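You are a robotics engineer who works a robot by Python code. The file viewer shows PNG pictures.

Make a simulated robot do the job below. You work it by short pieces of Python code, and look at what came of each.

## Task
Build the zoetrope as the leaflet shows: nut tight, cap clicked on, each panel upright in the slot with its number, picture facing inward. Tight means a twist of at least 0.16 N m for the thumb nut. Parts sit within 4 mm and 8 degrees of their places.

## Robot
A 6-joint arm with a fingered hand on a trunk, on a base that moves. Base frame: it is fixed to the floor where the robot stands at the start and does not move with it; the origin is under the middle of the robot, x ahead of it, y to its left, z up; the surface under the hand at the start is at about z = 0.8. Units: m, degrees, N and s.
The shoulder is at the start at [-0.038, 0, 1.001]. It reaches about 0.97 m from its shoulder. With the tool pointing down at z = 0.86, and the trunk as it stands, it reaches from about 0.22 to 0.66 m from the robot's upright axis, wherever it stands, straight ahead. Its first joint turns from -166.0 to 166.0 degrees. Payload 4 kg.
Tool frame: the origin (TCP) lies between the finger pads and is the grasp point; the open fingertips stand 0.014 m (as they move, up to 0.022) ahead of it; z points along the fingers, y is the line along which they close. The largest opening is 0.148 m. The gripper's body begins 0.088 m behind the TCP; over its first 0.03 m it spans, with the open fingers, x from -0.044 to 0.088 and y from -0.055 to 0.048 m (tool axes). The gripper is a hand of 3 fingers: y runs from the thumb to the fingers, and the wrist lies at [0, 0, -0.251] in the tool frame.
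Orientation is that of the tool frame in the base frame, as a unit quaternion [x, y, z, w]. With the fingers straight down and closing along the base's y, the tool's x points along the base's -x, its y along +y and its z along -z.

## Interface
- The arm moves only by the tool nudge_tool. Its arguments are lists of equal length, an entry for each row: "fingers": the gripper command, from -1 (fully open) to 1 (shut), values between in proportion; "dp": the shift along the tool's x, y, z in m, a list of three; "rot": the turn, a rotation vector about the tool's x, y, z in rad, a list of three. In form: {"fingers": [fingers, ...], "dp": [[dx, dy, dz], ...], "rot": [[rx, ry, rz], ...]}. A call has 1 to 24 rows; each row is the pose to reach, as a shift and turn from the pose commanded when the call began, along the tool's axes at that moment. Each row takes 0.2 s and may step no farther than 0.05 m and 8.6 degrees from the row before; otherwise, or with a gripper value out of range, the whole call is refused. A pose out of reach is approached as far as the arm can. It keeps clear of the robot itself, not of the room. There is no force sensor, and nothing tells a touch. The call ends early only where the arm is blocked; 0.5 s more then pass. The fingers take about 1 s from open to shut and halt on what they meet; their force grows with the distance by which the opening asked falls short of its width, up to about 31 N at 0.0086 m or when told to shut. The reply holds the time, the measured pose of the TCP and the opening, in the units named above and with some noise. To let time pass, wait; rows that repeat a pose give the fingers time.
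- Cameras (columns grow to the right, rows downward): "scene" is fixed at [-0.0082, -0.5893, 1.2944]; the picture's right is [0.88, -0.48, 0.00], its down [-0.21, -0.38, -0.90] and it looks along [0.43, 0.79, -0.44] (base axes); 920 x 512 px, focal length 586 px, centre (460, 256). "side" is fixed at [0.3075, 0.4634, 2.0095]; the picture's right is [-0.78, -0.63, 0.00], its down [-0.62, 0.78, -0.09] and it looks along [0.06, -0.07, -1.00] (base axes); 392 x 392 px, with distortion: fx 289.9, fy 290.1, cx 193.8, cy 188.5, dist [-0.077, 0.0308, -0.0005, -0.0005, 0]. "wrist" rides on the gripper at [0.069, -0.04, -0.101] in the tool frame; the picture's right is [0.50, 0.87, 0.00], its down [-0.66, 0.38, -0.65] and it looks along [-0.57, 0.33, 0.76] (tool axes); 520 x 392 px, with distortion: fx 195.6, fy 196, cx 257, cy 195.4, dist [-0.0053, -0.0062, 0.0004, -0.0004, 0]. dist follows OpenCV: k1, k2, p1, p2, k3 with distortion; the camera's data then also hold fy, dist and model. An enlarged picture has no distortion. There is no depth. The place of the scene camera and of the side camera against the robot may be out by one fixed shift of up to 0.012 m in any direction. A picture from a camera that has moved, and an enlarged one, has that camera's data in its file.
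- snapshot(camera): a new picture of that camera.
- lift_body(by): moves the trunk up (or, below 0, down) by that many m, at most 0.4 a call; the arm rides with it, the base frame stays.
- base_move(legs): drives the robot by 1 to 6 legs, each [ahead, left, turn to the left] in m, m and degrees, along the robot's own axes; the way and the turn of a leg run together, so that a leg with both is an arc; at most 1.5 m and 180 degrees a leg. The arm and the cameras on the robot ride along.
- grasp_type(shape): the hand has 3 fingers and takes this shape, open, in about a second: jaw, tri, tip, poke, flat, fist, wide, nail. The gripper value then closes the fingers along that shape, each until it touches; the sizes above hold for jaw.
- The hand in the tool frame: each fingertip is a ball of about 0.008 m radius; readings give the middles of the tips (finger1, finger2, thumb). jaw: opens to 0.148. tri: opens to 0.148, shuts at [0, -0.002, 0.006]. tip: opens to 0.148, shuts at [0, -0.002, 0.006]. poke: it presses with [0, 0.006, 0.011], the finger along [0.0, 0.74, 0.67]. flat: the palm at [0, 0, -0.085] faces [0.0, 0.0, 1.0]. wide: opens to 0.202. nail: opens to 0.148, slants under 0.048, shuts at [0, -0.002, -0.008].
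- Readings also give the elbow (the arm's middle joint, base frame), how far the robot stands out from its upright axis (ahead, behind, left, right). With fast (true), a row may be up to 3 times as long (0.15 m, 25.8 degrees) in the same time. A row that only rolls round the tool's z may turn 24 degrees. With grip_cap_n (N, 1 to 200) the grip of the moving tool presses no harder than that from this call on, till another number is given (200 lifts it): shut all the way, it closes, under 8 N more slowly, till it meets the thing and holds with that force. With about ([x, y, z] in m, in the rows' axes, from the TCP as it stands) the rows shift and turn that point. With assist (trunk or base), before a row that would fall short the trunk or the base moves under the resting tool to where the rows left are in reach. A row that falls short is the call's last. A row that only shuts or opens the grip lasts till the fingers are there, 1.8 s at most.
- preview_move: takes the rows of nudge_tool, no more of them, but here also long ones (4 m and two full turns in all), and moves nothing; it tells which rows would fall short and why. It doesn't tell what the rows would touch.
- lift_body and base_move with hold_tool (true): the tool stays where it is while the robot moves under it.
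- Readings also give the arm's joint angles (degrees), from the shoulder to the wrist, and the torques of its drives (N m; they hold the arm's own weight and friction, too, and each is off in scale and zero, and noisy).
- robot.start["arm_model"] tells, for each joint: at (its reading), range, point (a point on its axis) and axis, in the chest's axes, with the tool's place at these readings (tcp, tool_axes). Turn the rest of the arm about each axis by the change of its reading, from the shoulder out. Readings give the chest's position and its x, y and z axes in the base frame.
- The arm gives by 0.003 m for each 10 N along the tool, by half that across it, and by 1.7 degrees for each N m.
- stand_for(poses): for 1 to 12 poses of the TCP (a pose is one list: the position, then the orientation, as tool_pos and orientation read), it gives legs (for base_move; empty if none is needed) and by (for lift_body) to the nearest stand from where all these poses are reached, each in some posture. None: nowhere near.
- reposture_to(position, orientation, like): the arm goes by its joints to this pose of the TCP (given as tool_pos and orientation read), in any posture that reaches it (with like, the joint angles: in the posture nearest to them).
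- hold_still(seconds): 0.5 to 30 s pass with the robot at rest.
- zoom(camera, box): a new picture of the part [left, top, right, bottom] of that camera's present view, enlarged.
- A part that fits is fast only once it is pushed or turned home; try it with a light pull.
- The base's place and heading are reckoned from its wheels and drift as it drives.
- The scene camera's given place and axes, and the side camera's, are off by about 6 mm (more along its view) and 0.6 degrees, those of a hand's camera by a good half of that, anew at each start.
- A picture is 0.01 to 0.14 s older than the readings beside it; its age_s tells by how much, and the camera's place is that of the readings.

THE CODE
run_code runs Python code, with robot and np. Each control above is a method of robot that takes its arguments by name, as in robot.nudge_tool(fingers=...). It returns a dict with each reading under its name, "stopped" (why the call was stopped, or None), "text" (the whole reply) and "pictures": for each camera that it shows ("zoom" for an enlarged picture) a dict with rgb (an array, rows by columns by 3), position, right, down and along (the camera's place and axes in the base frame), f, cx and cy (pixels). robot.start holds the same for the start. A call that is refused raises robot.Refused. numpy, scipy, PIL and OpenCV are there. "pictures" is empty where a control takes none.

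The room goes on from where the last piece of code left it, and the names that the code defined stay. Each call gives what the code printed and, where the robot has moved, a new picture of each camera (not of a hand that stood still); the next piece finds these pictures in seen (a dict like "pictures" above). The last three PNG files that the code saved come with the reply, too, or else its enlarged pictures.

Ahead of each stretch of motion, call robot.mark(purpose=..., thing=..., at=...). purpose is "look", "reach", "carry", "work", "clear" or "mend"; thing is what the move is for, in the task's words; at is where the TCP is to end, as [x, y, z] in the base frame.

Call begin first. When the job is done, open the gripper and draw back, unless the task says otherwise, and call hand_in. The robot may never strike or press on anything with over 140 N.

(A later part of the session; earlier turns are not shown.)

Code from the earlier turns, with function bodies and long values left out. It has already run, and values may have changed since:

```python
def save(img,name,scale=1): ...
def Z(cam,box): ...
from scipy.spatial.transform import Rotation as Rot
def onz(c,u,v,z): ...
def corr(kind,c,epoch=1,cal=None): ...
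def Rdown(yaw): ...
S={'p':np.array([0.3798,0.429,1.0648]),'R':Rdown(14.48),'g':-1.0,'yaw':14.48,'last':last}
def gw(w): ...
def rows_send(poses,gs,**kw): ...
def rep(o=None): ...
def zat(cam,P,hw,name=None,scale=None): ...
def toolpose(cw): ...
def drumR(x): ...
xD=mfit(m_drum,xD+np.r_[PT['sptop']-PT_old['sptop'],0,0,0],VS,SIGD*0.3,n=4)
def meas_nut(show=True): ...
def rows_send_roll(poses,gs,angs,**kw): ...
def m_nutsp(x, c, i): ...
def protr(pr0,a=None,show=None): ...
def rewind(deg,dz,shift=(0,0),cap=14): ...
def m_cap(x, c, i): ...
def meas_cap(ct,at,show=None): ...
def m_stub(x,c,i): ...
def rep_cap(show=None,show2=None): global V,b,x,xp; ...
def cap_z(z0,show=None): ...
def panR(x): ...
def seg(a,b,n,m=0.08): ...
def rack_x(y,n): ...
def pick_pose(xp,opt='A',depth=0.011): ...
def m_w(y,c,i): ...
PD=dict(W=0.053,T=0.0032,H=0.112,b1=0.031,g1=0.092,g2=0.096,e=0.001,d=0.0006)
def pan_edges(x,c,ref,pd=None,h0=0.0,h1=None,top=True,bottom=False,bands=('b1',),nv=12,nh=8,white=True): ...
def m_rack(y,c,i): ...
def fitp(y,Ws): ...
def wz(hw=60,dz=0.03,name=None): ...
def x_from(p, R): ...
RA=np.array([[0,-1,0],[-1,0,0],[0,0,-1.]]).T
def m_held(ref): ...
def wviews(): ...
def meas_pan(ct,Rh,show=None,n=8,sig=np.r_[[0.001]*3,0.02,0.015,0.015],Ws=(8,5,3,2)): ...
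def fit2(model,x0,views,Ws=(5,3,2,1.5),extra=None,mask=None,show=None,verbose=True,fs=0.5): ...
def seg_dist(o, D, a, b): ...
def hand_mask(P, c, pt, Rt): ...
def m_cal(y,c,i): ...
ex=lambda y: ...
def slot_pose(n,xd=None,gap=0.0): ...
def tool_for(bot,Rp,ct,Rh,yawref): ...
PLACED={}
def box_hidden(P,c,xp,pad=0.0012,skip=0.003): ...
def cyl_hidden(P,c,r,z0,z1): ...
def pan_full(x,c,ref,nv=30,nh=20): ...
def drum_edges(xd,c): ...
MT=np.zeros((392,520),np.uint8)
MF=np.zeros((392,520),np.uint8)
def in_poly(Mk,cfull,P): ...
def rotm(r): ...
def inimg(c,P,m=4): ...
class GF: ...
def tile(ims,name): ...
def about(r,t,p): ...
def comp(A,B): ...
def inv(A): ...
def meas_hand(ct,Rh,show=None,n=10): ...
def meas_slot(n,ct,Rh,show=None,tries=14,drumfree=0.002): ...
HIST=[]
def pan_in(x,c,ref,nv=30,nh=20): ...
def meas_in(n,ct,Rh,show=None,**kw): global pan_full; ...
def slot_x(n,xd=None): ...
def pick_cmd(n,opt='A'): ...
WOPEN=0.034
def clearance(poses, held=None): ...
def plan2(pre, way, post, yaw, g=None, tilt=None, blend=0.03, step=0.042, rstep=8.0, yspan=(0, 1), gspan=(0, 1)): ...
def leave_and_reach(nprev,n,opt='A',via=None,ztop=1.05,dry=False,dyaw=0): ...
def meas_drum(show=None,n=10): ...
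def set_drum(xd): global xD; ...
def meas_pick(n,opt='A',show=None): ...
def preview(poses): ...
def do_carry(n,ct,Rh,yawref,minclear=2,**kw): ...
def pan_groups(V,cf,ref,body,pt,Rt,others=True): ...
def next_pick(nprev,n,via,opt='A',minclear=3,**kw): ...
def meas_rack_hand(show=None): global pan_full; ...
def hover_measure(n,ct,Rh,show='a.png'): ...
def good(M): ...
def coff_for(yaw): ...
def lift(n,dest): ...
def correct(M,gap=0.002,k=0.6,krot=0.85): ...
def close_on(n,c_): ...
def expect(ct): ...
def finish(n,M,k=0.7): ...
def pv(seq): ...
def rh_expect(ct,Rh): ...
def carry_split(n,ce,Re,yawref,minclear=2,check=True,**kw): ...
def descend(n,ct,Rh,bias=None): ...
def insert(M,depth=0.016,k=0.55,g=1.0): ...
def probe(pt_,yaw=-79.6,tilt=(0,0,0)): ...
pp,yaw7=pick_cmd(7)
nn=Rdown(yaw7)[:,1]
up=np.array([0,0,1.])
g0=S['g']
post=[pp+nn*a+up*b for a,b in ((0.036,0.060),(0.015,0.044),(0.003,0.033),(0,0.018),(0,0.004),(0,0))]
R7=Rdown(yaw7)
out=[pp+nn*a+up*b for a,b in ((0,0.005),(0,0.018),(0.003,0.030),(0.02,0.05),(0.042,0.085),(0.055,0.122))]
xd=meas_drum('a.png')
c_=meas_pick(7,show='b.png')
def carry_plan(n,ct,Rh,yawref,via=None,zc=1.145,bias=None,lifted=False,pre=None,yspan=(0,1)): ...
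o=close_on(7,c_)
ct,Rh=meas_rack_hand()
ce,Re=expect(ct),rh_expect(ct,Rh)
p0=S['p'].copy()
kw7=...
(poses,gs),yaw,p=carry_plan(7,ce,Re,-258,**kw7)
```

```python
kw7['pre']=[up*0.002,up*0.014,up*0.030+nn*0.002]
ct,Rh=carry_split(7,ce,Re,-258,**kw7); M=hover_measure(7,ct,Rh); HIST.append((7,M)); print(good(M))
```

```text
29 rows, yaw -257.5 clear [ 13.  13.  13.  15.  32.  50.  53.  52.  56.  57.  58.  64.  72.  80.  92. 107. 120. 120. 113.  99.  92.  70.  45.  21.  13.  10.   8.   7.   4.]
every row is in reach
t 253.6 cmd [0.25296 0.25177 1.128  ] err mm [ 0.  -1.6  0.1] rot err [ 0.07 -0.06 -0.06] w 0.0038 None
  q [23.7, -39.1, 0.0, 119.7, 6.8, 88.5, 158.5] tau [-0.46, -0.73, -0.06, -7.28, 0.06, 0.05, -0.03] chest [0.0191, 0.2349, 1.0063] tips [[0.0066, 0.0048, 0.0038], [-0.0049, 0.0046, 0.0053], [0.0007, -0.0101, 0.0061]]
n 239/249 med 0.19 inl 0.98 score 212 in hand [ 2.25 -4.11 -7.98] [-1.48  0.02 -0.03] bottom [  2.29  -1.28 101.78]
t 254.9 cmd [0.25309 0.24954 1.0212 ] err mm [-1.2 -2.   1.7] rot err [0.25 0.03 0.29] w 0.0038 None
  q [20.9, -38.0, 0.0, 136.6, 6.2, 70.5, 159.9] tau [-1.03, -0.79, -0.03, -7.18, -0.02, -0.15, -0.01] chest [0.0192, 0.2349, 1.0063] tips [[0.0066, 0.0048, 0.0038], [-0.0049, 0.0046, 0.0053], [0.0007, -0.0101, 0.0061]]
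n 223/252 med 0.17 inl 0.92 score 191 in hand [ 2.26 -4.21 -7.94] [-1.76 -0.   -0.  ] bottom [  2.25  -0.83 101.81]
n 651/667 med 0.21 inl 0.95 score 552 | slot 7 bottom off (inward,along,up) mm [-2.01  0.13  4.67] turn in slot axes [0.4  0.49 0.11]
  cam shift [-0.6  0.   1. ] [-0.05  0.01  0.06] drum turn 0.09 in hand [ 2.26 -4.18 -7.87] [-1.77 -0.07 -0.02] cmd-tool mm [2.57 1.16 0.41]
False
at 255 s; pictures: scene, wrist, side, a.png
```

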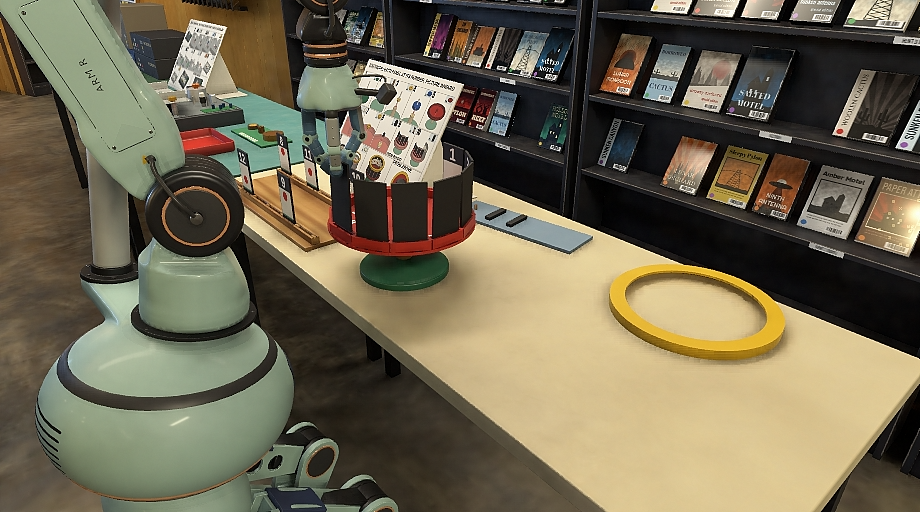

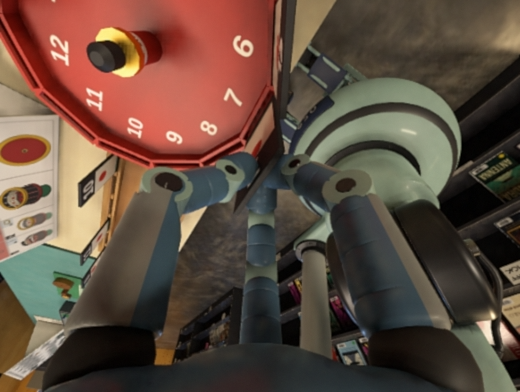

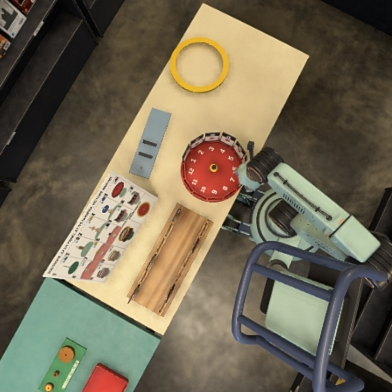

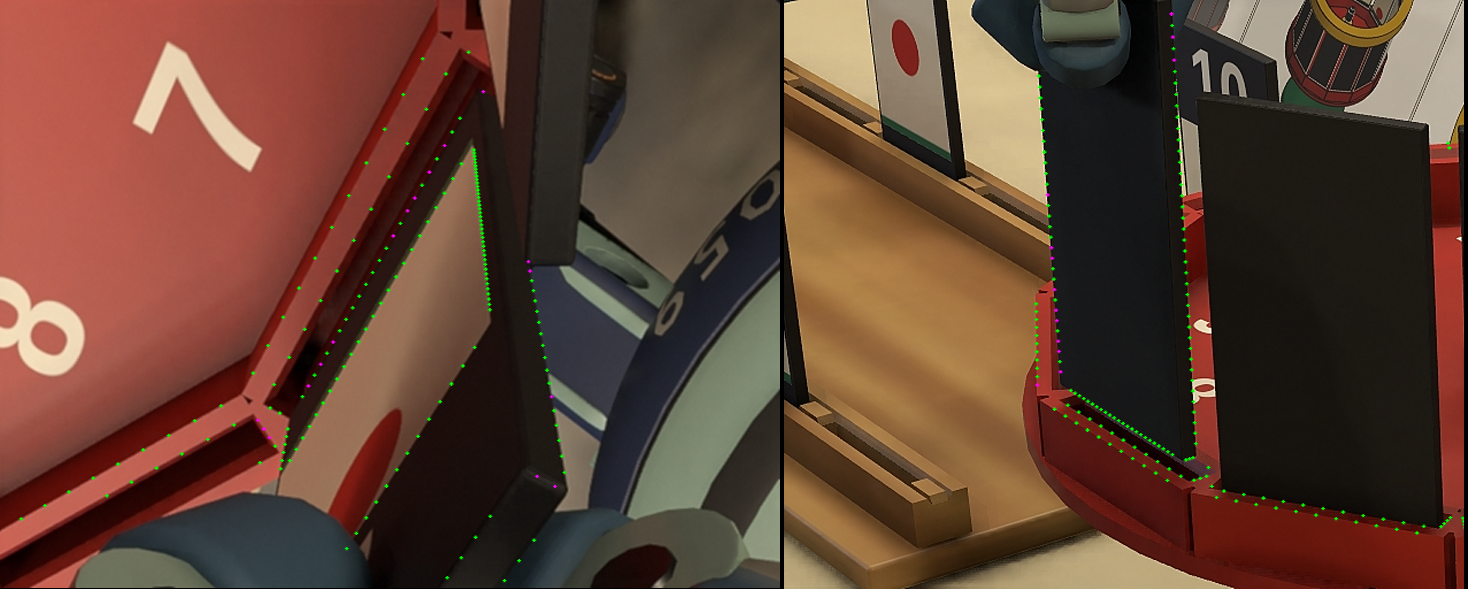

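```python
print(S['last']['text'])
cd=corr('side',robot.snapshot(camera='side')['pictures']['side'])
z=Z('side',[262,130,392,260]); save(z['rgb'],'a.png',2); z=Z('side',[262,240,392,370]); save(z['rgb'],'c.png',2)
print(onz(cd,(345,190),0.0) if 'onz' in globals() else '')
```

```text
t: 254.9
tool_pos: [0.2519, 0.2475, 1.0229]
orientation: [0.778, -0.629, -0.005, -0.016]
width: 0.0038
shape: jaw
fingertips: [[0.0066, 0.0048, 0.0038], [-0.0049, 0.0046, 0.0053], [0.0007, -0.0101, 0.0061]]
joint angles: [20.9, -38.0, 0.0, 136.6, 6.2, 70.5, 159.9]
joint torques: [-1.03, -0.79, -0.03, -7.18, -0.02, -0.15, -0.01]
elbow: [-0.086, 0.2827, 1.3497]
joints allow a turn about the tool's z of: [10.0, -330.0]
trunk travel left (down, up): [-0.15, 0.167]
robot x, y, heading: [0.0856, 0.2495, 14.4]
stands out: [0.26, 0.316, 0.336, 0.26]
chest position: [0.0192, 0.2349, 1.0063]
chest axes: [[0.9494, 0.2453, -0.1961], [-0.2502, 0.9682, 0.0], [0.1899, 0.049, 0.9806]]
Traceback (most recent call last):
  File "code129", line 4, in <module>
    print(onz(cd,(345,190),0.0) if 'onz' in globals() else '')
          ~~~^^^^^^^^^^^^^^^^^^
TypeError: onz() missing 1 required positional argument: 'z'
at 255 s; pictures: a.png, c.png
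```

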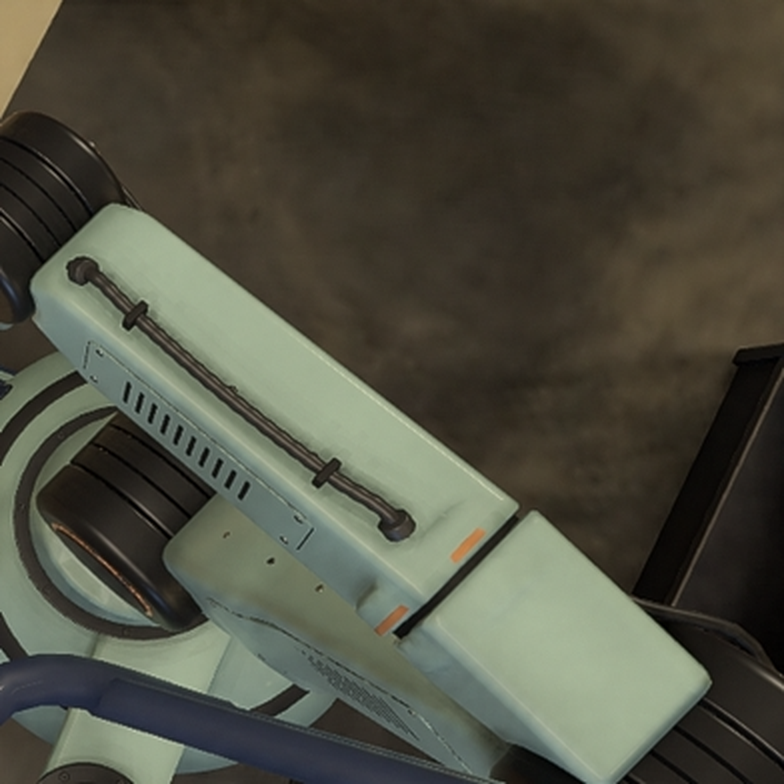

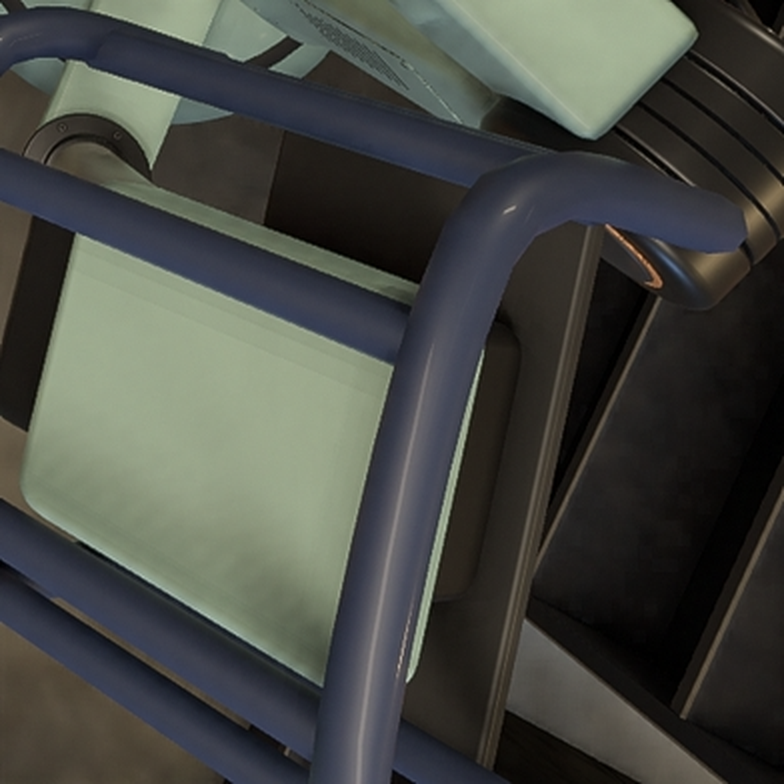

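```python
o=insert(M,0.0163,k=0.62); M2=meas_in(7,M['ct'],M['Rh'],'b.png')
```

```text
t 256.4 cmd [0.25405 0.25024 1.00023] err mm [-1.2 -2.2  0.2] rot err [0.09 0.02 0.13] w 0.0038 None
  q [19.9, -36.8, 0.0, 139.4, 6.1, 66.4, 160.5] tau [-0.05, -1.28, 0.28, -7.13, 0.03, -0.03, -0.07] chest [0.019, 0.2349, 1.0063] tips [[0.0066, 0.0048, 0.0038], [-0.0049, 0.0046, 0.0053], [0.0007, -0.0101, 0.0061]]
n 204/213 med 0.16 inl 0.96 score 184 in hand [ 2.14 -4.17 -7.85] [-1.73  0.33  0.  ] bottom [  2.77  -0.85 101.89]
n 441/488 med 0.19 inl 0.89 score 359 | slot 7 bottom off (inward,along,up) mm [  0.14  -0.37 -16.07] turn in slot axes [-0.08  0.59 -0.03]
  cam shift [-1.3 -1.6  0.4] [-0.07 -0.27  0.21] drum turn 0.08 in hand [ 2.13 -4.16 -7.83] [-1.73  0.32  0.  ] cmd-tool mm [1.54 0.64 0.13]
at 256 s; pictures: scene, wrist, side, b.png
```

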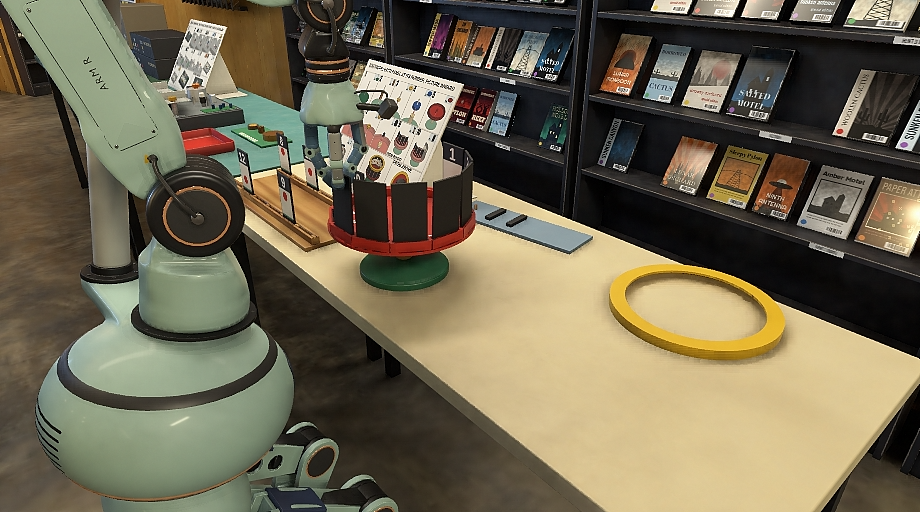

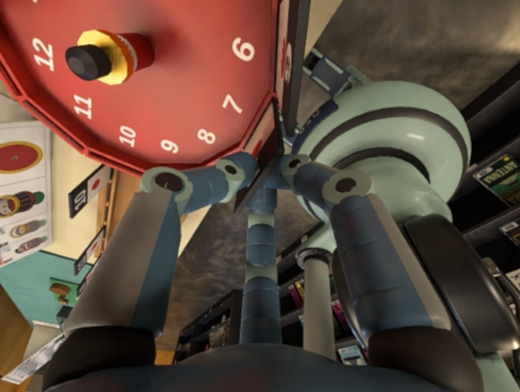

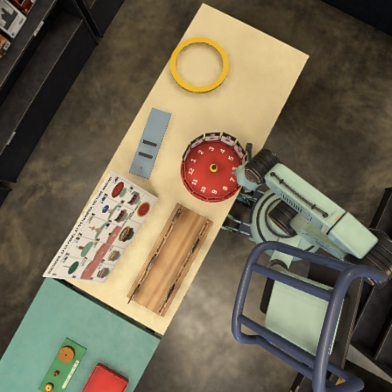

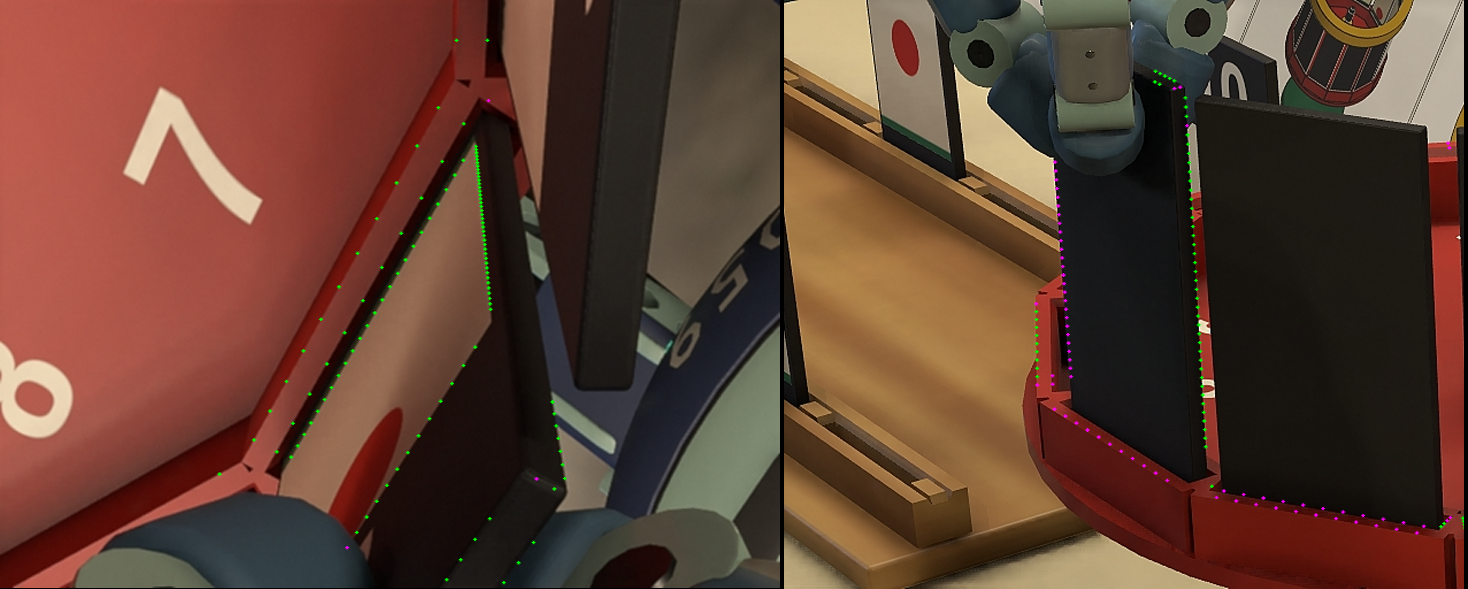

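```python
PLACED[7]=slot_x(7)
def next_pick(nprev,n,via,minclear=2,ztop=1.05):
    p0=S['p'].copy(); pp,yaw=pick_cmd(n); g0=S['g']; S['g']=gw(0.028); up=np.array([0,0,1.])
    way=[(p0[0],p0[1],ztop)]+via+[(pp[0],pp[1],0.995)]
    poses,gs=plan2([p0+up*0.012,p0+up*0.032],way,[pp+up*0.042,pp+up*0.016,pp+up*0.004,pp],yaw,g=gw(WOPEN),tilt=[0,0,0],blend=[0.02]+[0.05]*len(via)+[0.04],gspan=(0,0.3)); S['g']=g0
    cl=clearance([(p0,S['R'])]+poses); print(len(poses),'rows, clear',cl); assert cl.min()>=minclear
    t=preview(poses); print(t.split('\n')[0][:200]); assert 'every row' in t
    k=2 if len(poses)>24 else 0
    robot.mark(purpose='clear',thing='panel %d'%nprev,at=[float(p0[0]),float(p0[1]),float(p0[2]+0.032)])
    o=rows_send([(p0,S['R'].copy())]+poses[:k],[gw(0.028)]+gs[:k])
    robot.mark(purpose='reach',thing='panel %d'%n,at=[float(v) for v in pp])
    o=rows_send(poses[k:],gs[k:]); S['yaw']=yaw; rep(o)
    xd=meas_drum('a.png'); c_=meas_pick(n,show='b.png'); return xd,c_
xd,c_=next_pick(7,8,[(0.30,0.50,1.05)])
```

```text
27 rows, clear [  2.   3.  15.  26.  27.  43.  68.  94. 122. 126. 123. 117. 115. 114. 114.  99.  89.  84.  80.  76.  73.  67.  51.  26.   8.   7.   7.]
every row is in reach
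t 264.0 cmd [0.31205 0.84688 0.91342] err mm [-2.4 -1.2  0.1] rot err [ 0.01 -0.16  0.28] w 0.0338 None
  q [-54.9, 43.7, 0.0, 53.3, -9.5, 76.5, 60.3] tau [-3.86, -23.48, 0.08, -7.55, 0.03, -0.03, -0.02] chest [0.0191, 0.2349, 1.0063] tips [[0.0206, 0.0121, 0.007], [-0.021, 0.0116, 0.005], [0.0, -0.024, 0.0057]]
drum n 386/405 med 0.16 inl 0.90 score 320 [0.36741 0.27381 0.91283] tilt [1.04 0.48] az 11.7
pick 8 n 238/239 med 0.22 inl 0.94 score 195 top in tool [ 1.21 -3.74 -5.77] shift [1.3 1.4 0.3]
at 264 s; pictures: scene, wrist, side, a.png, b.png
```

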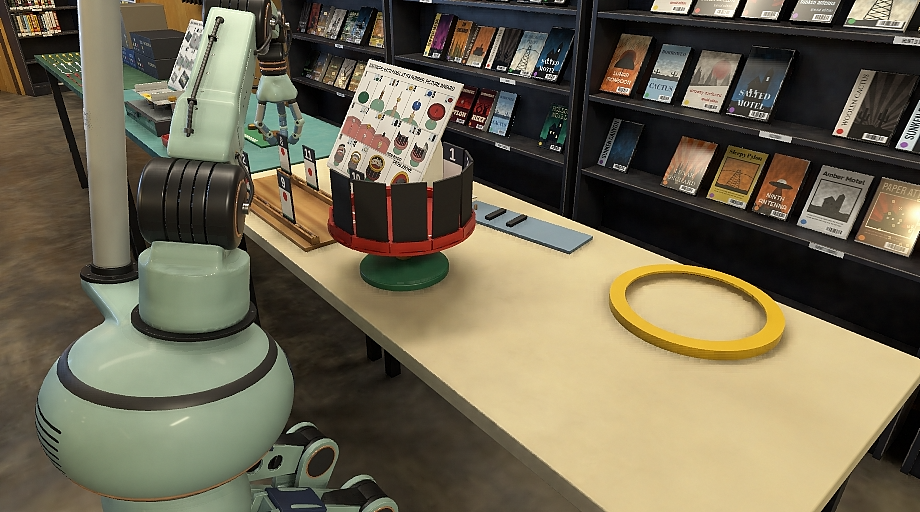

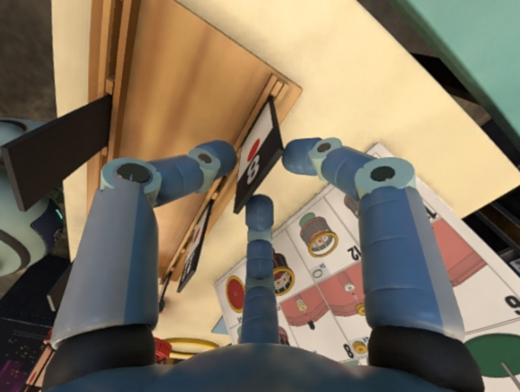

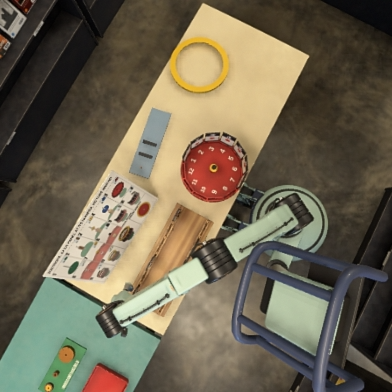

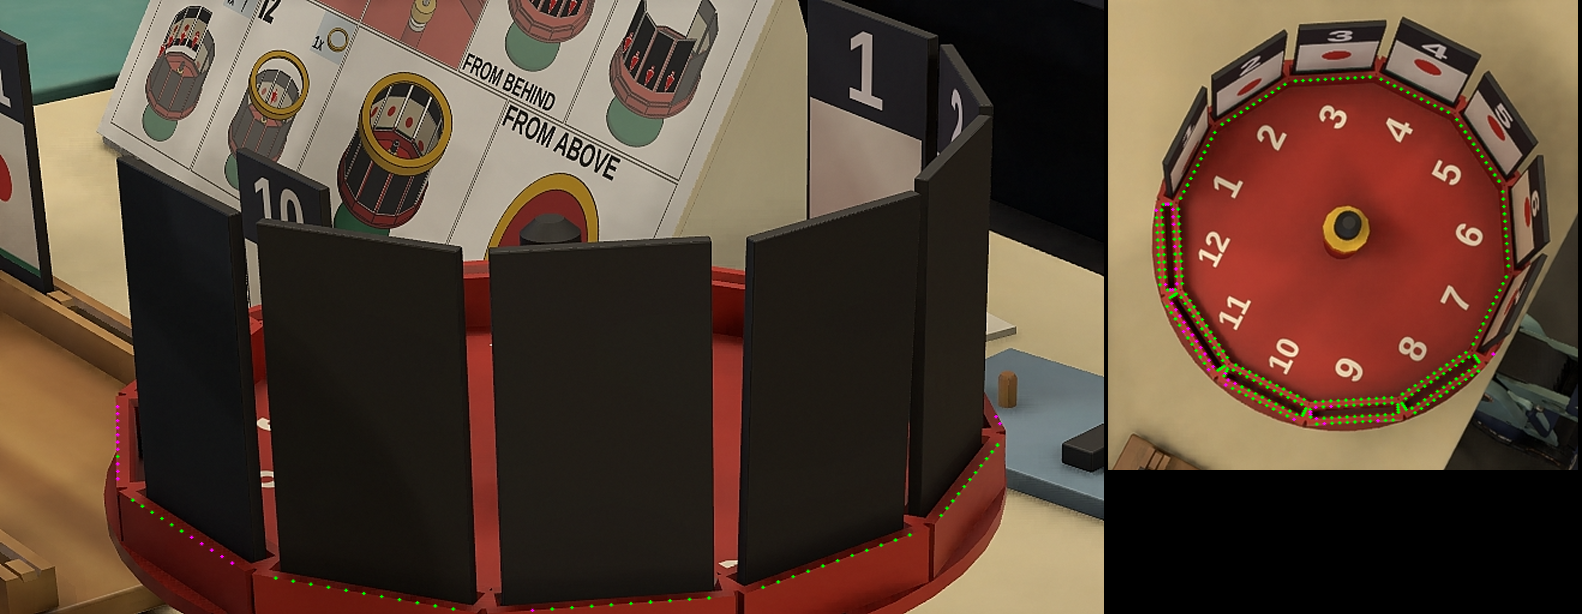

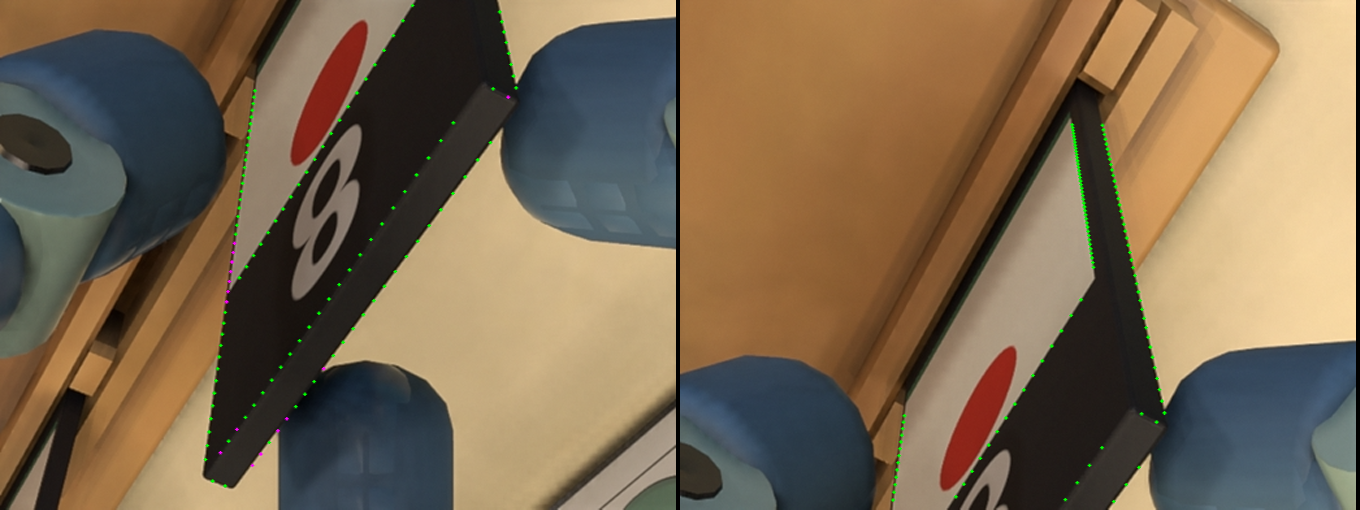

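```python
CEN=np.array([0.36728,0.27388,0.91332])
def meas_drum(show=None,n=10):
    cs=corr('scene',zat('scene',np.array([0.3677,0.2742,0.935]),90)); cd=corr('side',zat('side',np.array([0.3677,0.2742,0.91]),40)); G=[]
    x0=xD.copy(); x0[:3]=CEN
    for c in (cs,cd):
        P,T=drum_edges(x0,c); ok=inimg(c,P)&~cyl_hidden(P,c,0.017,0.9,0.975)
        for xp in PLACED.values(): ok&=~box_hidden(P,c,xp,pad=0.003,skip=0)
        G.append((c,'d',P[ok],T[ok]))
    F=GF(G,lambda y:{'d':about(y[3:6],y[:3],x0[:3])},lambda y:y/np.r_[0.00005,0.00005,0.00001,0.02,0.02,0.3])
    best=None
    for a in np.radians([0,1,-1,2.5,-2.5,4.5,-4.5,7,-7,10,-10,13,-13]):
        y=F.run(np.r_[np.zeros(5),a],(8,5,3,1.5))
        if best is None or F.score>best[0]: best=(F.score,y)
    y=F.multi(best[1],np.r_[[0.0]*3,0.006,0.006,0.005],n=n); R=rotm(y[3:6])@drumR(x0); az=x0[5]+y[5]; rv=Rot.from_matrix(R@Rot.from_euler('z',-az).as_matrix()).as_rotvec()
    xd=np.r_[x0[:3]+y[:3],rv[:2],az+rv[2]]; print('drum',F.info,xd[:3],'tilt',np.degrees(xd[3:5]).round(2),'az',np.degrees(xd[5]).round(2))
    if show: tile([F.draw(y,cs,1.2),F.draw(y,cd,1.2)],show)
    return xd
def meas_slot(n,ct,Rh,show=None,tries=14,drumfree=0.002,tiltfree=0.003):
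    cf=corr('wrist',robot.snapshot(camera='wrist')['pictures']['wrist'])
    V=wviews()+[corr('wrist',Z('wrist',[200,0,340,106])),corr('wrist',Z('wrist',[60,70,230,198])),corr('wrist',Z('wrist',[0,0,150,113]))]
    cs=corr('scene',zat('scene',slot_pose(n)[0]+[0,0,0.045],77)); V.append(cs)
    pt,Rt=toolpose(V[0]); ref=x_from(pt+Rt@ct,Rt@Rh); pv=ref[:3]-[0,0,0.1]; pc=ref[:3]-panR(ref)[:,2]*0.012
    G=pan_groups(V[:2],cf,ref,'pw',pt,Rt)+pan_groups([cs],cf,ref,'ps',pt,Rt)
    for i,c in enumerate(V):
        if i==0: continue
        P,T=drum_edges(xD,c); ok=inimg(c,P)&~cyl_hidden(P,c,0.017,0.9,0.975)&~box_hidden(P,c,ref,pad=0.0015 if i<5 else 0.0025,skip=0)
        if i<5: ok&=~in_poly(MT,cf,P)&~in_poly(MF,cf,P)
        for xp in PLACED.values(): ok&=~box_hidden(P,c,xp,pad=0.0015,skip=0)
        G.append((c,'dw' if i<5 else 'ds',P[ok],T[ok]))
    def xf(y):
        Pw=about(y[3:6],y[:3],pc); Wc=about(y[9:12],y[6:9],pv); D=about(np.array([y[13],y[14],y[12]]),np.zeros(3),xD[:3])
        return {'pw':Pw,'ps':comp(inv(Wc),Pw),'dw':comp(Wc,D),'ds':D}
    sg=np.r_[[0.0004]*3,[0.02]*3,0.0012,0.0012,0.001,0.003,0.003,0.004,drumfree,tiltfree,tiltfree]
    F=GF(G,xf,lambda y:y/sg); y=F.multi(np.zeros(15),np.r_[[0]*6,[0.0012]*3,[0.002]*3,0,0.001,0.001],n=tries); X=xf(y)
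    top=X['ps'][0]@ref[:3]+X['ps'][1]; Rp=X['ps'][0]@panR(ref); bot=top-Rp[:,2]*PD['H']
    xd=xD.copy(); xd[5]+=y[12]; xd[3:5]+=y[13:15]; b0,R0=slot_pose(n,xd); d=R0.T@(bot-b0); rv=np.degrees(Rot.from_matrix(Rp@R0.T).as_rotvec())
    ct2=Rt.T@(X['pw'][0]@ref[:3]+X['pw'][1]-pt); Rh2=Rt.T@X['pw'][0]@panR(ref); Wi=inv(about(y[9:12],y[6:9],pv)); ptw=Wi[0]@pt+Wi[1]
    print(F.info,'| slot',n,'bottom off (inward,along,up) mm',(d*1000).round(2),'turn in slot axes',(R0.T@rv).round(2))
    print('  cam shift',(y[6:9]*1000).round(1),np.degrees(y[9:12]).round(2),'drum turn,tilt',np.degrees(y[12:]).round(2),'in hand',(ct2*1000).round(2),np.degrees(Rot.from_matrix(Rh2@RA.T).as_rotvec()).round(2),'cmd-tool mm',((S['p']-ptw)*1000).round(2))
    if show: tile([F.draw(y,V[1],1.5),F.draw(y,cs,1.15)[:,190:870]],show)
    return dict(d=d,dw=bot-b0,rv=rv,ct=ct2,Rh=Rh2,top=top,Rp=Rp,xd=xd,ptw=ptw,R0=R0,V=V,Rtw=Wi[0]@Rt,F=F,y=y,cmd=S['p'].copy(),Rcmd=S['R'].copy(),yaw=S['yaw'])
xd=meas_drum('a.png'); set_drum(xd)
o=close_on(8,c_); ct,Rh=meas_rack_hand(); ce,Re=expect(ct),rh_expect(ct,Rh); p0=S['p'].copy()
kw=dict(pre=[up*0.003,up*0.016,up*0.042,up*0.082],via=[p0+up*0.135,(0.31,0.62,1.09),(0.30,0.45,1.14)],zc=1.14)
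(poses,gs),yaw,p=carry_plan(8,ce,Re,72,**kw); print(len(poses),yaw,clearance([(S['p'],S['R'])]+poses,held=True)); print(preview(poses).split('\n')[0][:200])
```

```text
drum n 394/406 med 0.19 inl 0.90 score 316 [0.3673  0.27387 0.91332] tilt [1.3  0.44] az 11.71
t 265.7 cmd [0.31205 0.84688 0.91342] err mm [-2.3 -1.2  0.2] rot err [ 0.01 -0.16  0.28] w 0.0052 None
  q [-54.9, 43.7, 0.0, 53.3, -9.5, 76.5, 60.3] tau [-3.3, -23.36, -0.07, -7.13, 0.02, -0.08, -0.05] chest [0.0192, 0.2349, 1.0063] tips [[0.0082, 0.0063, 0.0052], [-0.0066, 0.0046, 0.0061], [-0.0001, -0.0101, 0.0058]]
n 203/210 med 0.15 inl 0.98 score 180 in hand [ 1.16 -4.18 -5.99] [ 0.15 -0.02  1.31] bottom [  1.13  -4.47 103.81]
27 72.77930479063276 [ 86.  86.  86.  86.  85.  71.  50.  42.  43.  49.  56.  71.  93.  93.  96. 101. 111. 122. 112.  79.  49.  20.  12.   9.   7.   7.   5.]
every row is in reach
at 266 s; pictures: scene, wrist, side, a.png
```

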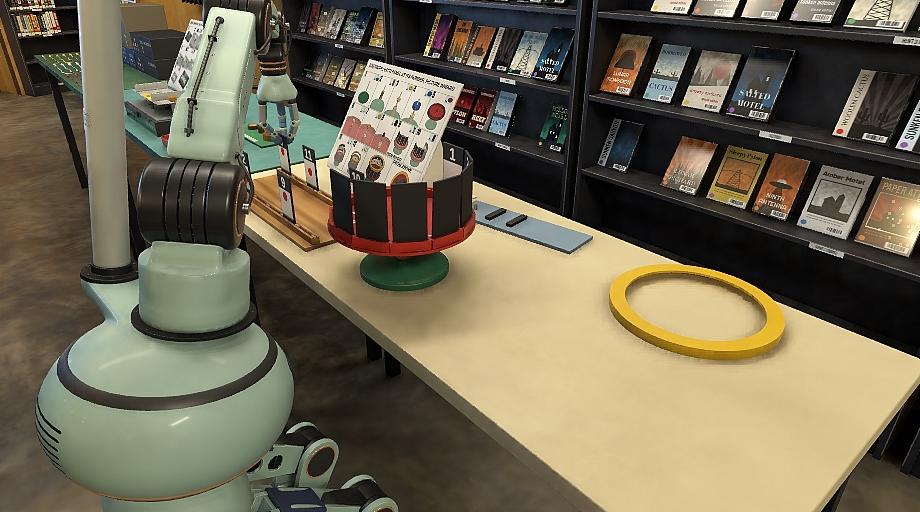

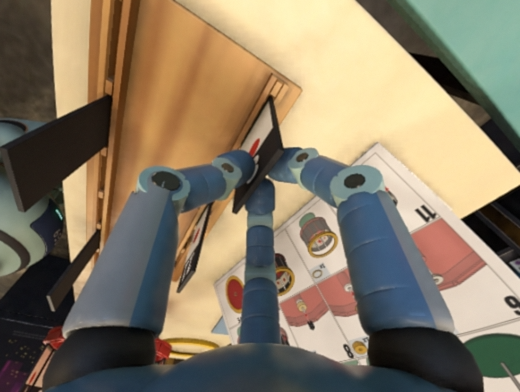

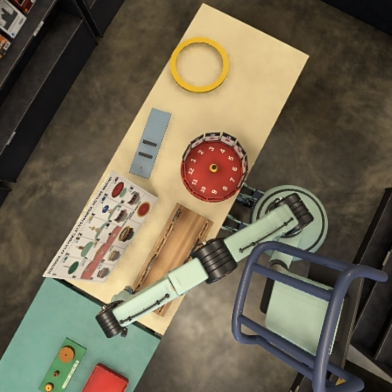

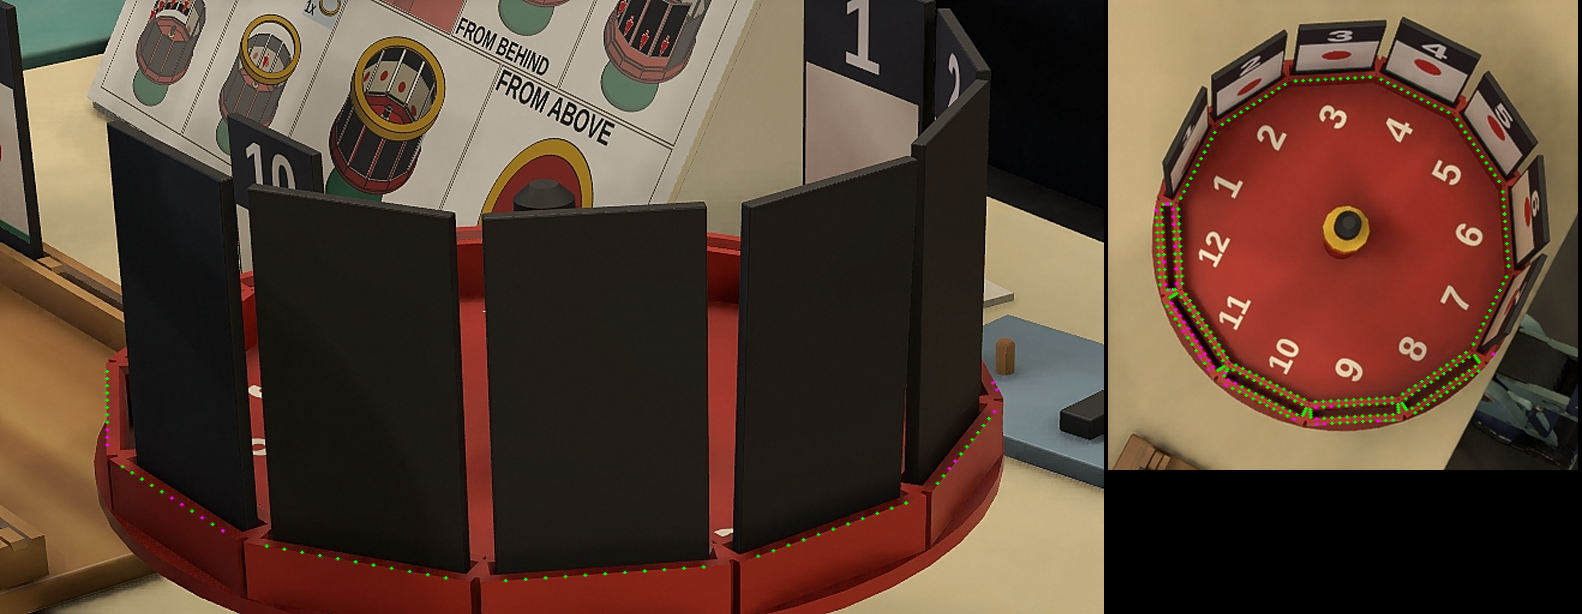

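```python
C0=np.array([0.0008,0.0009,0.0008])
ct,Rh=carry_split(8,ce,Re,72,**kw); M=hover_measure(8,ct,Rh); HIST.append((8,M)); print(good(M))
```

```text
27 rows, yaw 72.8 clear [ 86.  86.  86.  86.  85.  71.  50.  42.  43.  49.  56.  71.  93.  93.  96. 101. 111. 122. 112.  79.  49.  20.  12.   9.   7.   7.   5.]
every row is in reach
t 270.6 cmd [0.25878 0.31216 1.128  ] err mm [-1.4 -1.4  2.5] rot err [ 0.01  0.09 -0.04] w 0.0052 None
  q [-3.7, -37.9, 0.0, 118.3, 0.2, 86.6, -144.6] tau [-0.22, -0.74, -0.07, -8.02, -0.06, 0.05, -0.01] chest [0.0193, 0.235, 1.0063] tips [[0.0056, 0.0043, 0.0039], [-0.0057, 0.0042, 0.0037], [-0.0001, -0.0101, 0.0058]]
n 233/249 med 0.22 inl 0.97 score 200 in hand [ 1.62 -5.53 -7.38] [-2.19 -0.76 -0.18] bottom [  0.17  -1.32 102.33]
t 272.1 cmd [0.25569 0.31034 1.02204] err mm [-0.9 -2.7 -0.4] rot err [ 0.04 -0.06  0.35] w 0.0055 None
  q [-5.4, -36.7, 0.0, 135.4, -1.8, 68.6, -141.3] tau [0.69, -1.69, -0.01, -6.86, -0.03, -0.11, -0.06] chest [0.0192, 0.2349, 1.0063] tips [[0.0056, 0.0043, 0.0039], [-0.0044, 0.0036, 0.0041], [-0.0001, -0.0101, 0.0058]]
n 164/248 med 0.25 inl 0.80 score 120 in hand [ 0.94 -4.49 -7.26] [-0.83  2.54 -0.2 ] bottom [  5.81  -2.91 102.42]
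n 412/505 med 0.22 inl 0.90 score 328 | slot 8 bottom off (inward,along,up) mm [ 2.2  -5.96  3.54] turn in slot axes [-3.1  -1.09  0.13]
  cam shift [-0.1 -0.4  1.6] [0.   0.04 0.18] drum turn,tilt [-0.   -0.07 -0.13] in hand [ 1.31 -4.76 -6.81] [-1.04  2.33 -0.25] cmd-tool mm [0.98 0.08 1.14]
False
at 272 s; pictures: scene, wrist, side, a.png
```

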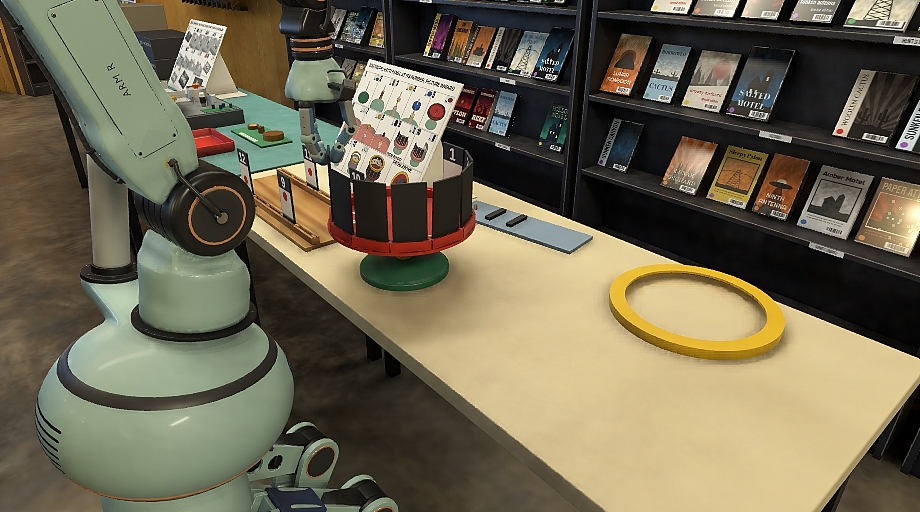

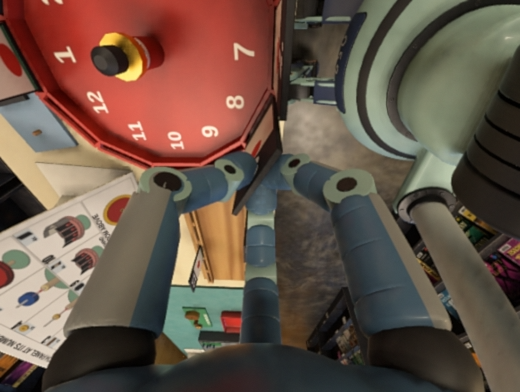

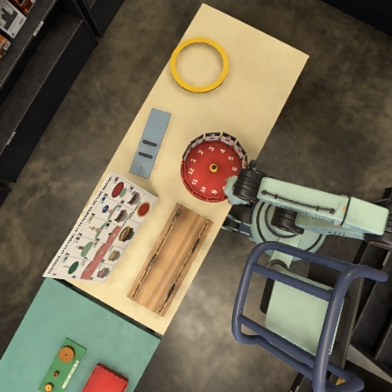

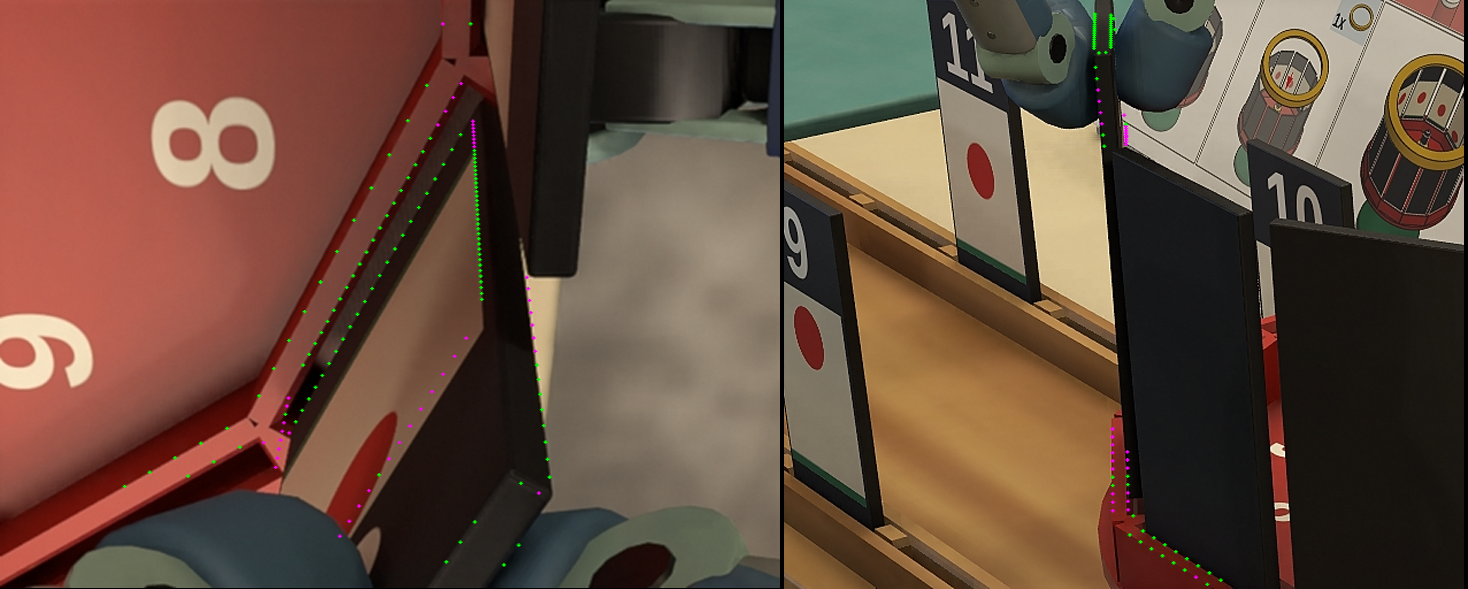

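```python
def meas_hand(ct,Rh,show=None,n=10):
    cf=corr('wrist',robot.snapshot(camera='wrist')['pictures']['wrist']); V=wviews(); pt,Rt=toolpose(V[0]); ref=x_from(pt+Rt@ct,Rt@Rh); pc=ref[:3]-panR(ref)[:,2]*0.012
    F=GF(pan_groups(V,cf,ref,'p',pt,Rt,others=False),lambda y:{'p':about(y[3:6],y[:3],pc)},lambda y:y/np.r_[[0.002]*3,[0.06]*3]); best=None
    for rx in (0,-0.8,0.8,-1.6,1.6):
        for ry in (0,-1.3,1.3):
            y=F.run(np.r_[0,0,0,Rt@np.radians([rx,ry,0])],(7,4,2.5,1.5))
            if best is None or F.score>best[0]: best=(F.score,y)
    y=F.multi(best[1],np.r_[[0.0005]*3,[0.006]*3],n=max(6,n//2)); R,t=F.xf(y)['p']; ct2=Rt.T@(R@ref[:3]+t-pt); Rh2=Rt.T@R@panR(ref)
    print(F.info,'in hand',(ct2*1000).round(2),np.degrees(Rot.from_matrix(Rh2@RA.T).as_rotvec()).round(2),'bottom',((ct2-Rh2[:,2]*PD['H'])*1000).round(2))
    if show: tile([F.draw(y,c,1.3) for c in V],show)
    meas_hand.score=F.score
    return ct2,Rh2
ct2,Rh2=meas_hand(ct,Rh,'b.png'); M=meas_slot(8,ct2,Rh2,'a.png'); print(good(M))
```

```text
n 227/248 med 0.19 inl 0.94 score 195 in hand [ 1.34 -4.9  -7.63] [-2.74 -0.13  0.08] bottom [  1.1    0.36 102.04]
n 510/534 med 0.18 inl 0.94 score 441 | slot 8 bottom off (inward,along,up) mm [-1.   -1.21  3.9 ] turn in slot axes [-0.56  0.6  -0.22]
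  cam shift [-0.1 -0.4  1.6] [-0.05  0.06  0.18] drum turn,tilt [-0.02 -0.06 -0.12] in hand [ 1.28 -4.84 -7.41] [-2.74 -0.15  0.14] cmd-tool mm [1.01 0.21 1.19]
True
at 272 s; pictures: b.png, a.png
```

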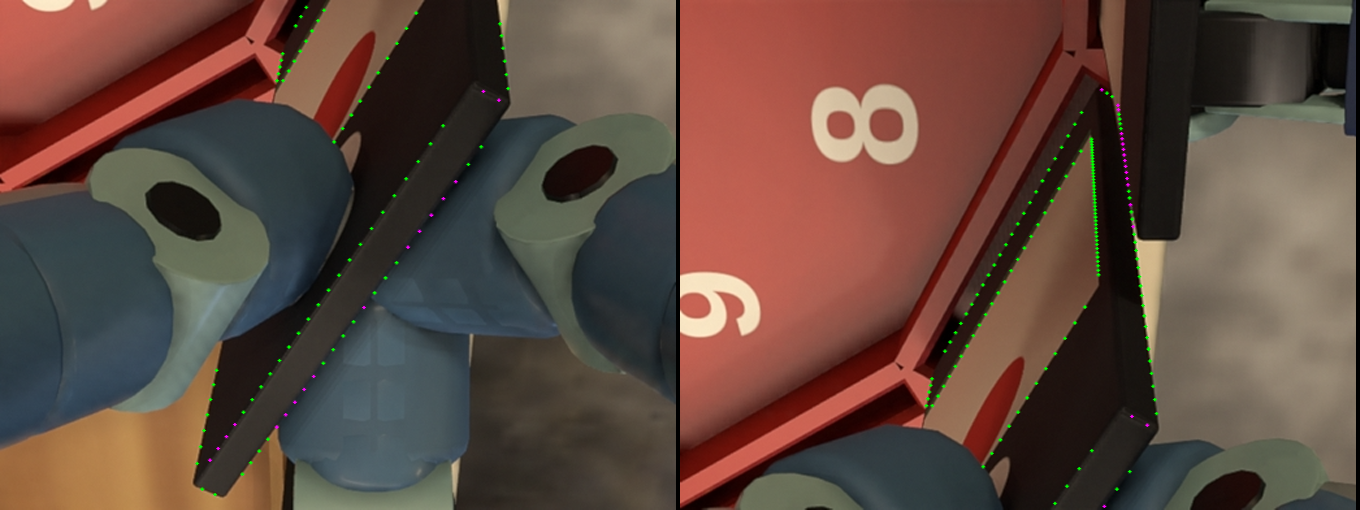

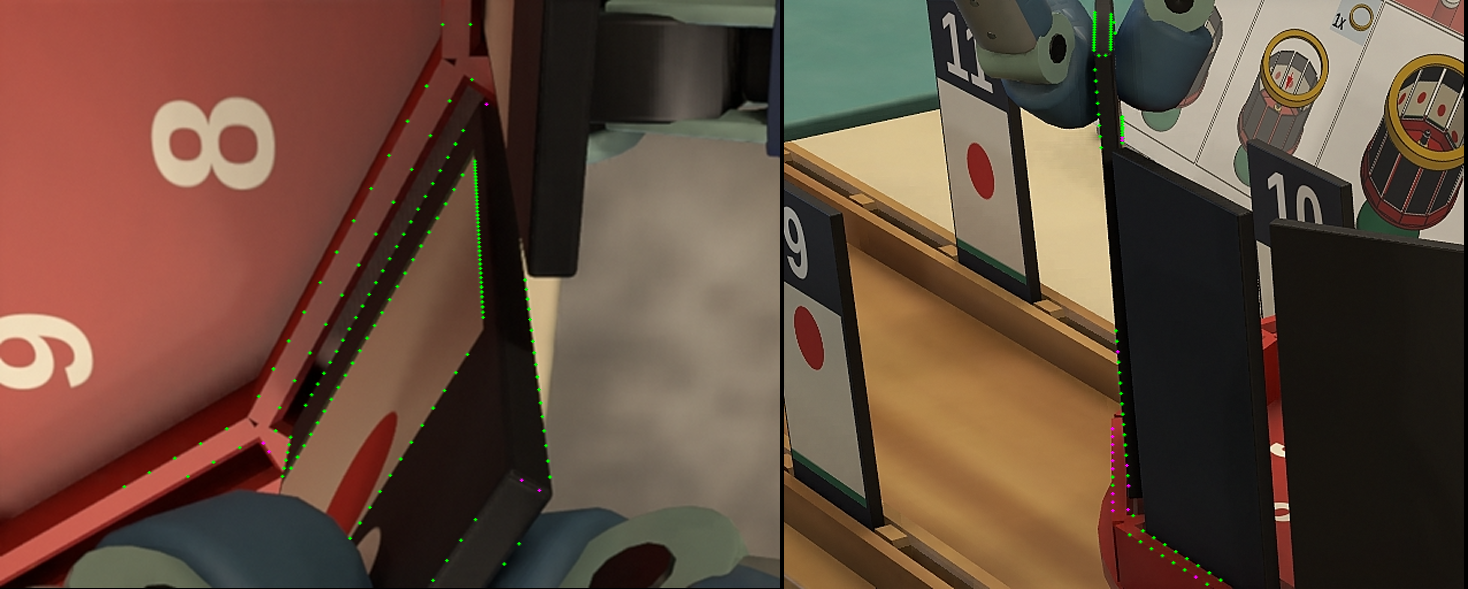

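```python
o=insert(M,0.0163,k=0.65); M2=meas_in(8,M['ct'],M['Rh'],'b.png')
```

```text
t 273.4 cmd [0.25644 0.31131 1.00186] err mm [-0.3 -0.9  0.5] rot err [ 0.04 -0.06  0.35] w 0.0056 None
  q [-5.6, -35.5, 0.0, 138.1, -1.9, 64.8, -141.0] tau [0.1, -1.74, 0.02, -6.98, -0.03, -0.09, 0.03] chest [0.0192, 0.2349, 1.0063] tips [[0.0056, 0.0043, 0.0039], [-0.0044, 0.0036, 0.0041], [-0.0001, -0.0104, 0.0051]]
n 202/213 med 0.19 inl 0.94 score 174 in hand [ 1.3  -4.75 -7.53] [-2.53 -0.19 -0.07] bottom [  0.94   0.1  102.16]
n 395/417 med 0.18 inl 0.90 score 328 | slot 8 bottom off (inward,along,up) mm [ -0.09  -0.36 -15.67] turn in slot axes [-0.64  0.45 -0.02]
  cam shift [-1.  -1.3  0.5] [-0.03 -0.04  0.2 ] drum turn,tilt [ 0.04 -0.02 -0.28] in hand [ 1.3  -4.75 -7.55] [-2.53 -0.16 -0.07] cmd-tool mm [1.15 0.19 0.98]
at 273 s; pictures: scene, wrist, side, b.png
```

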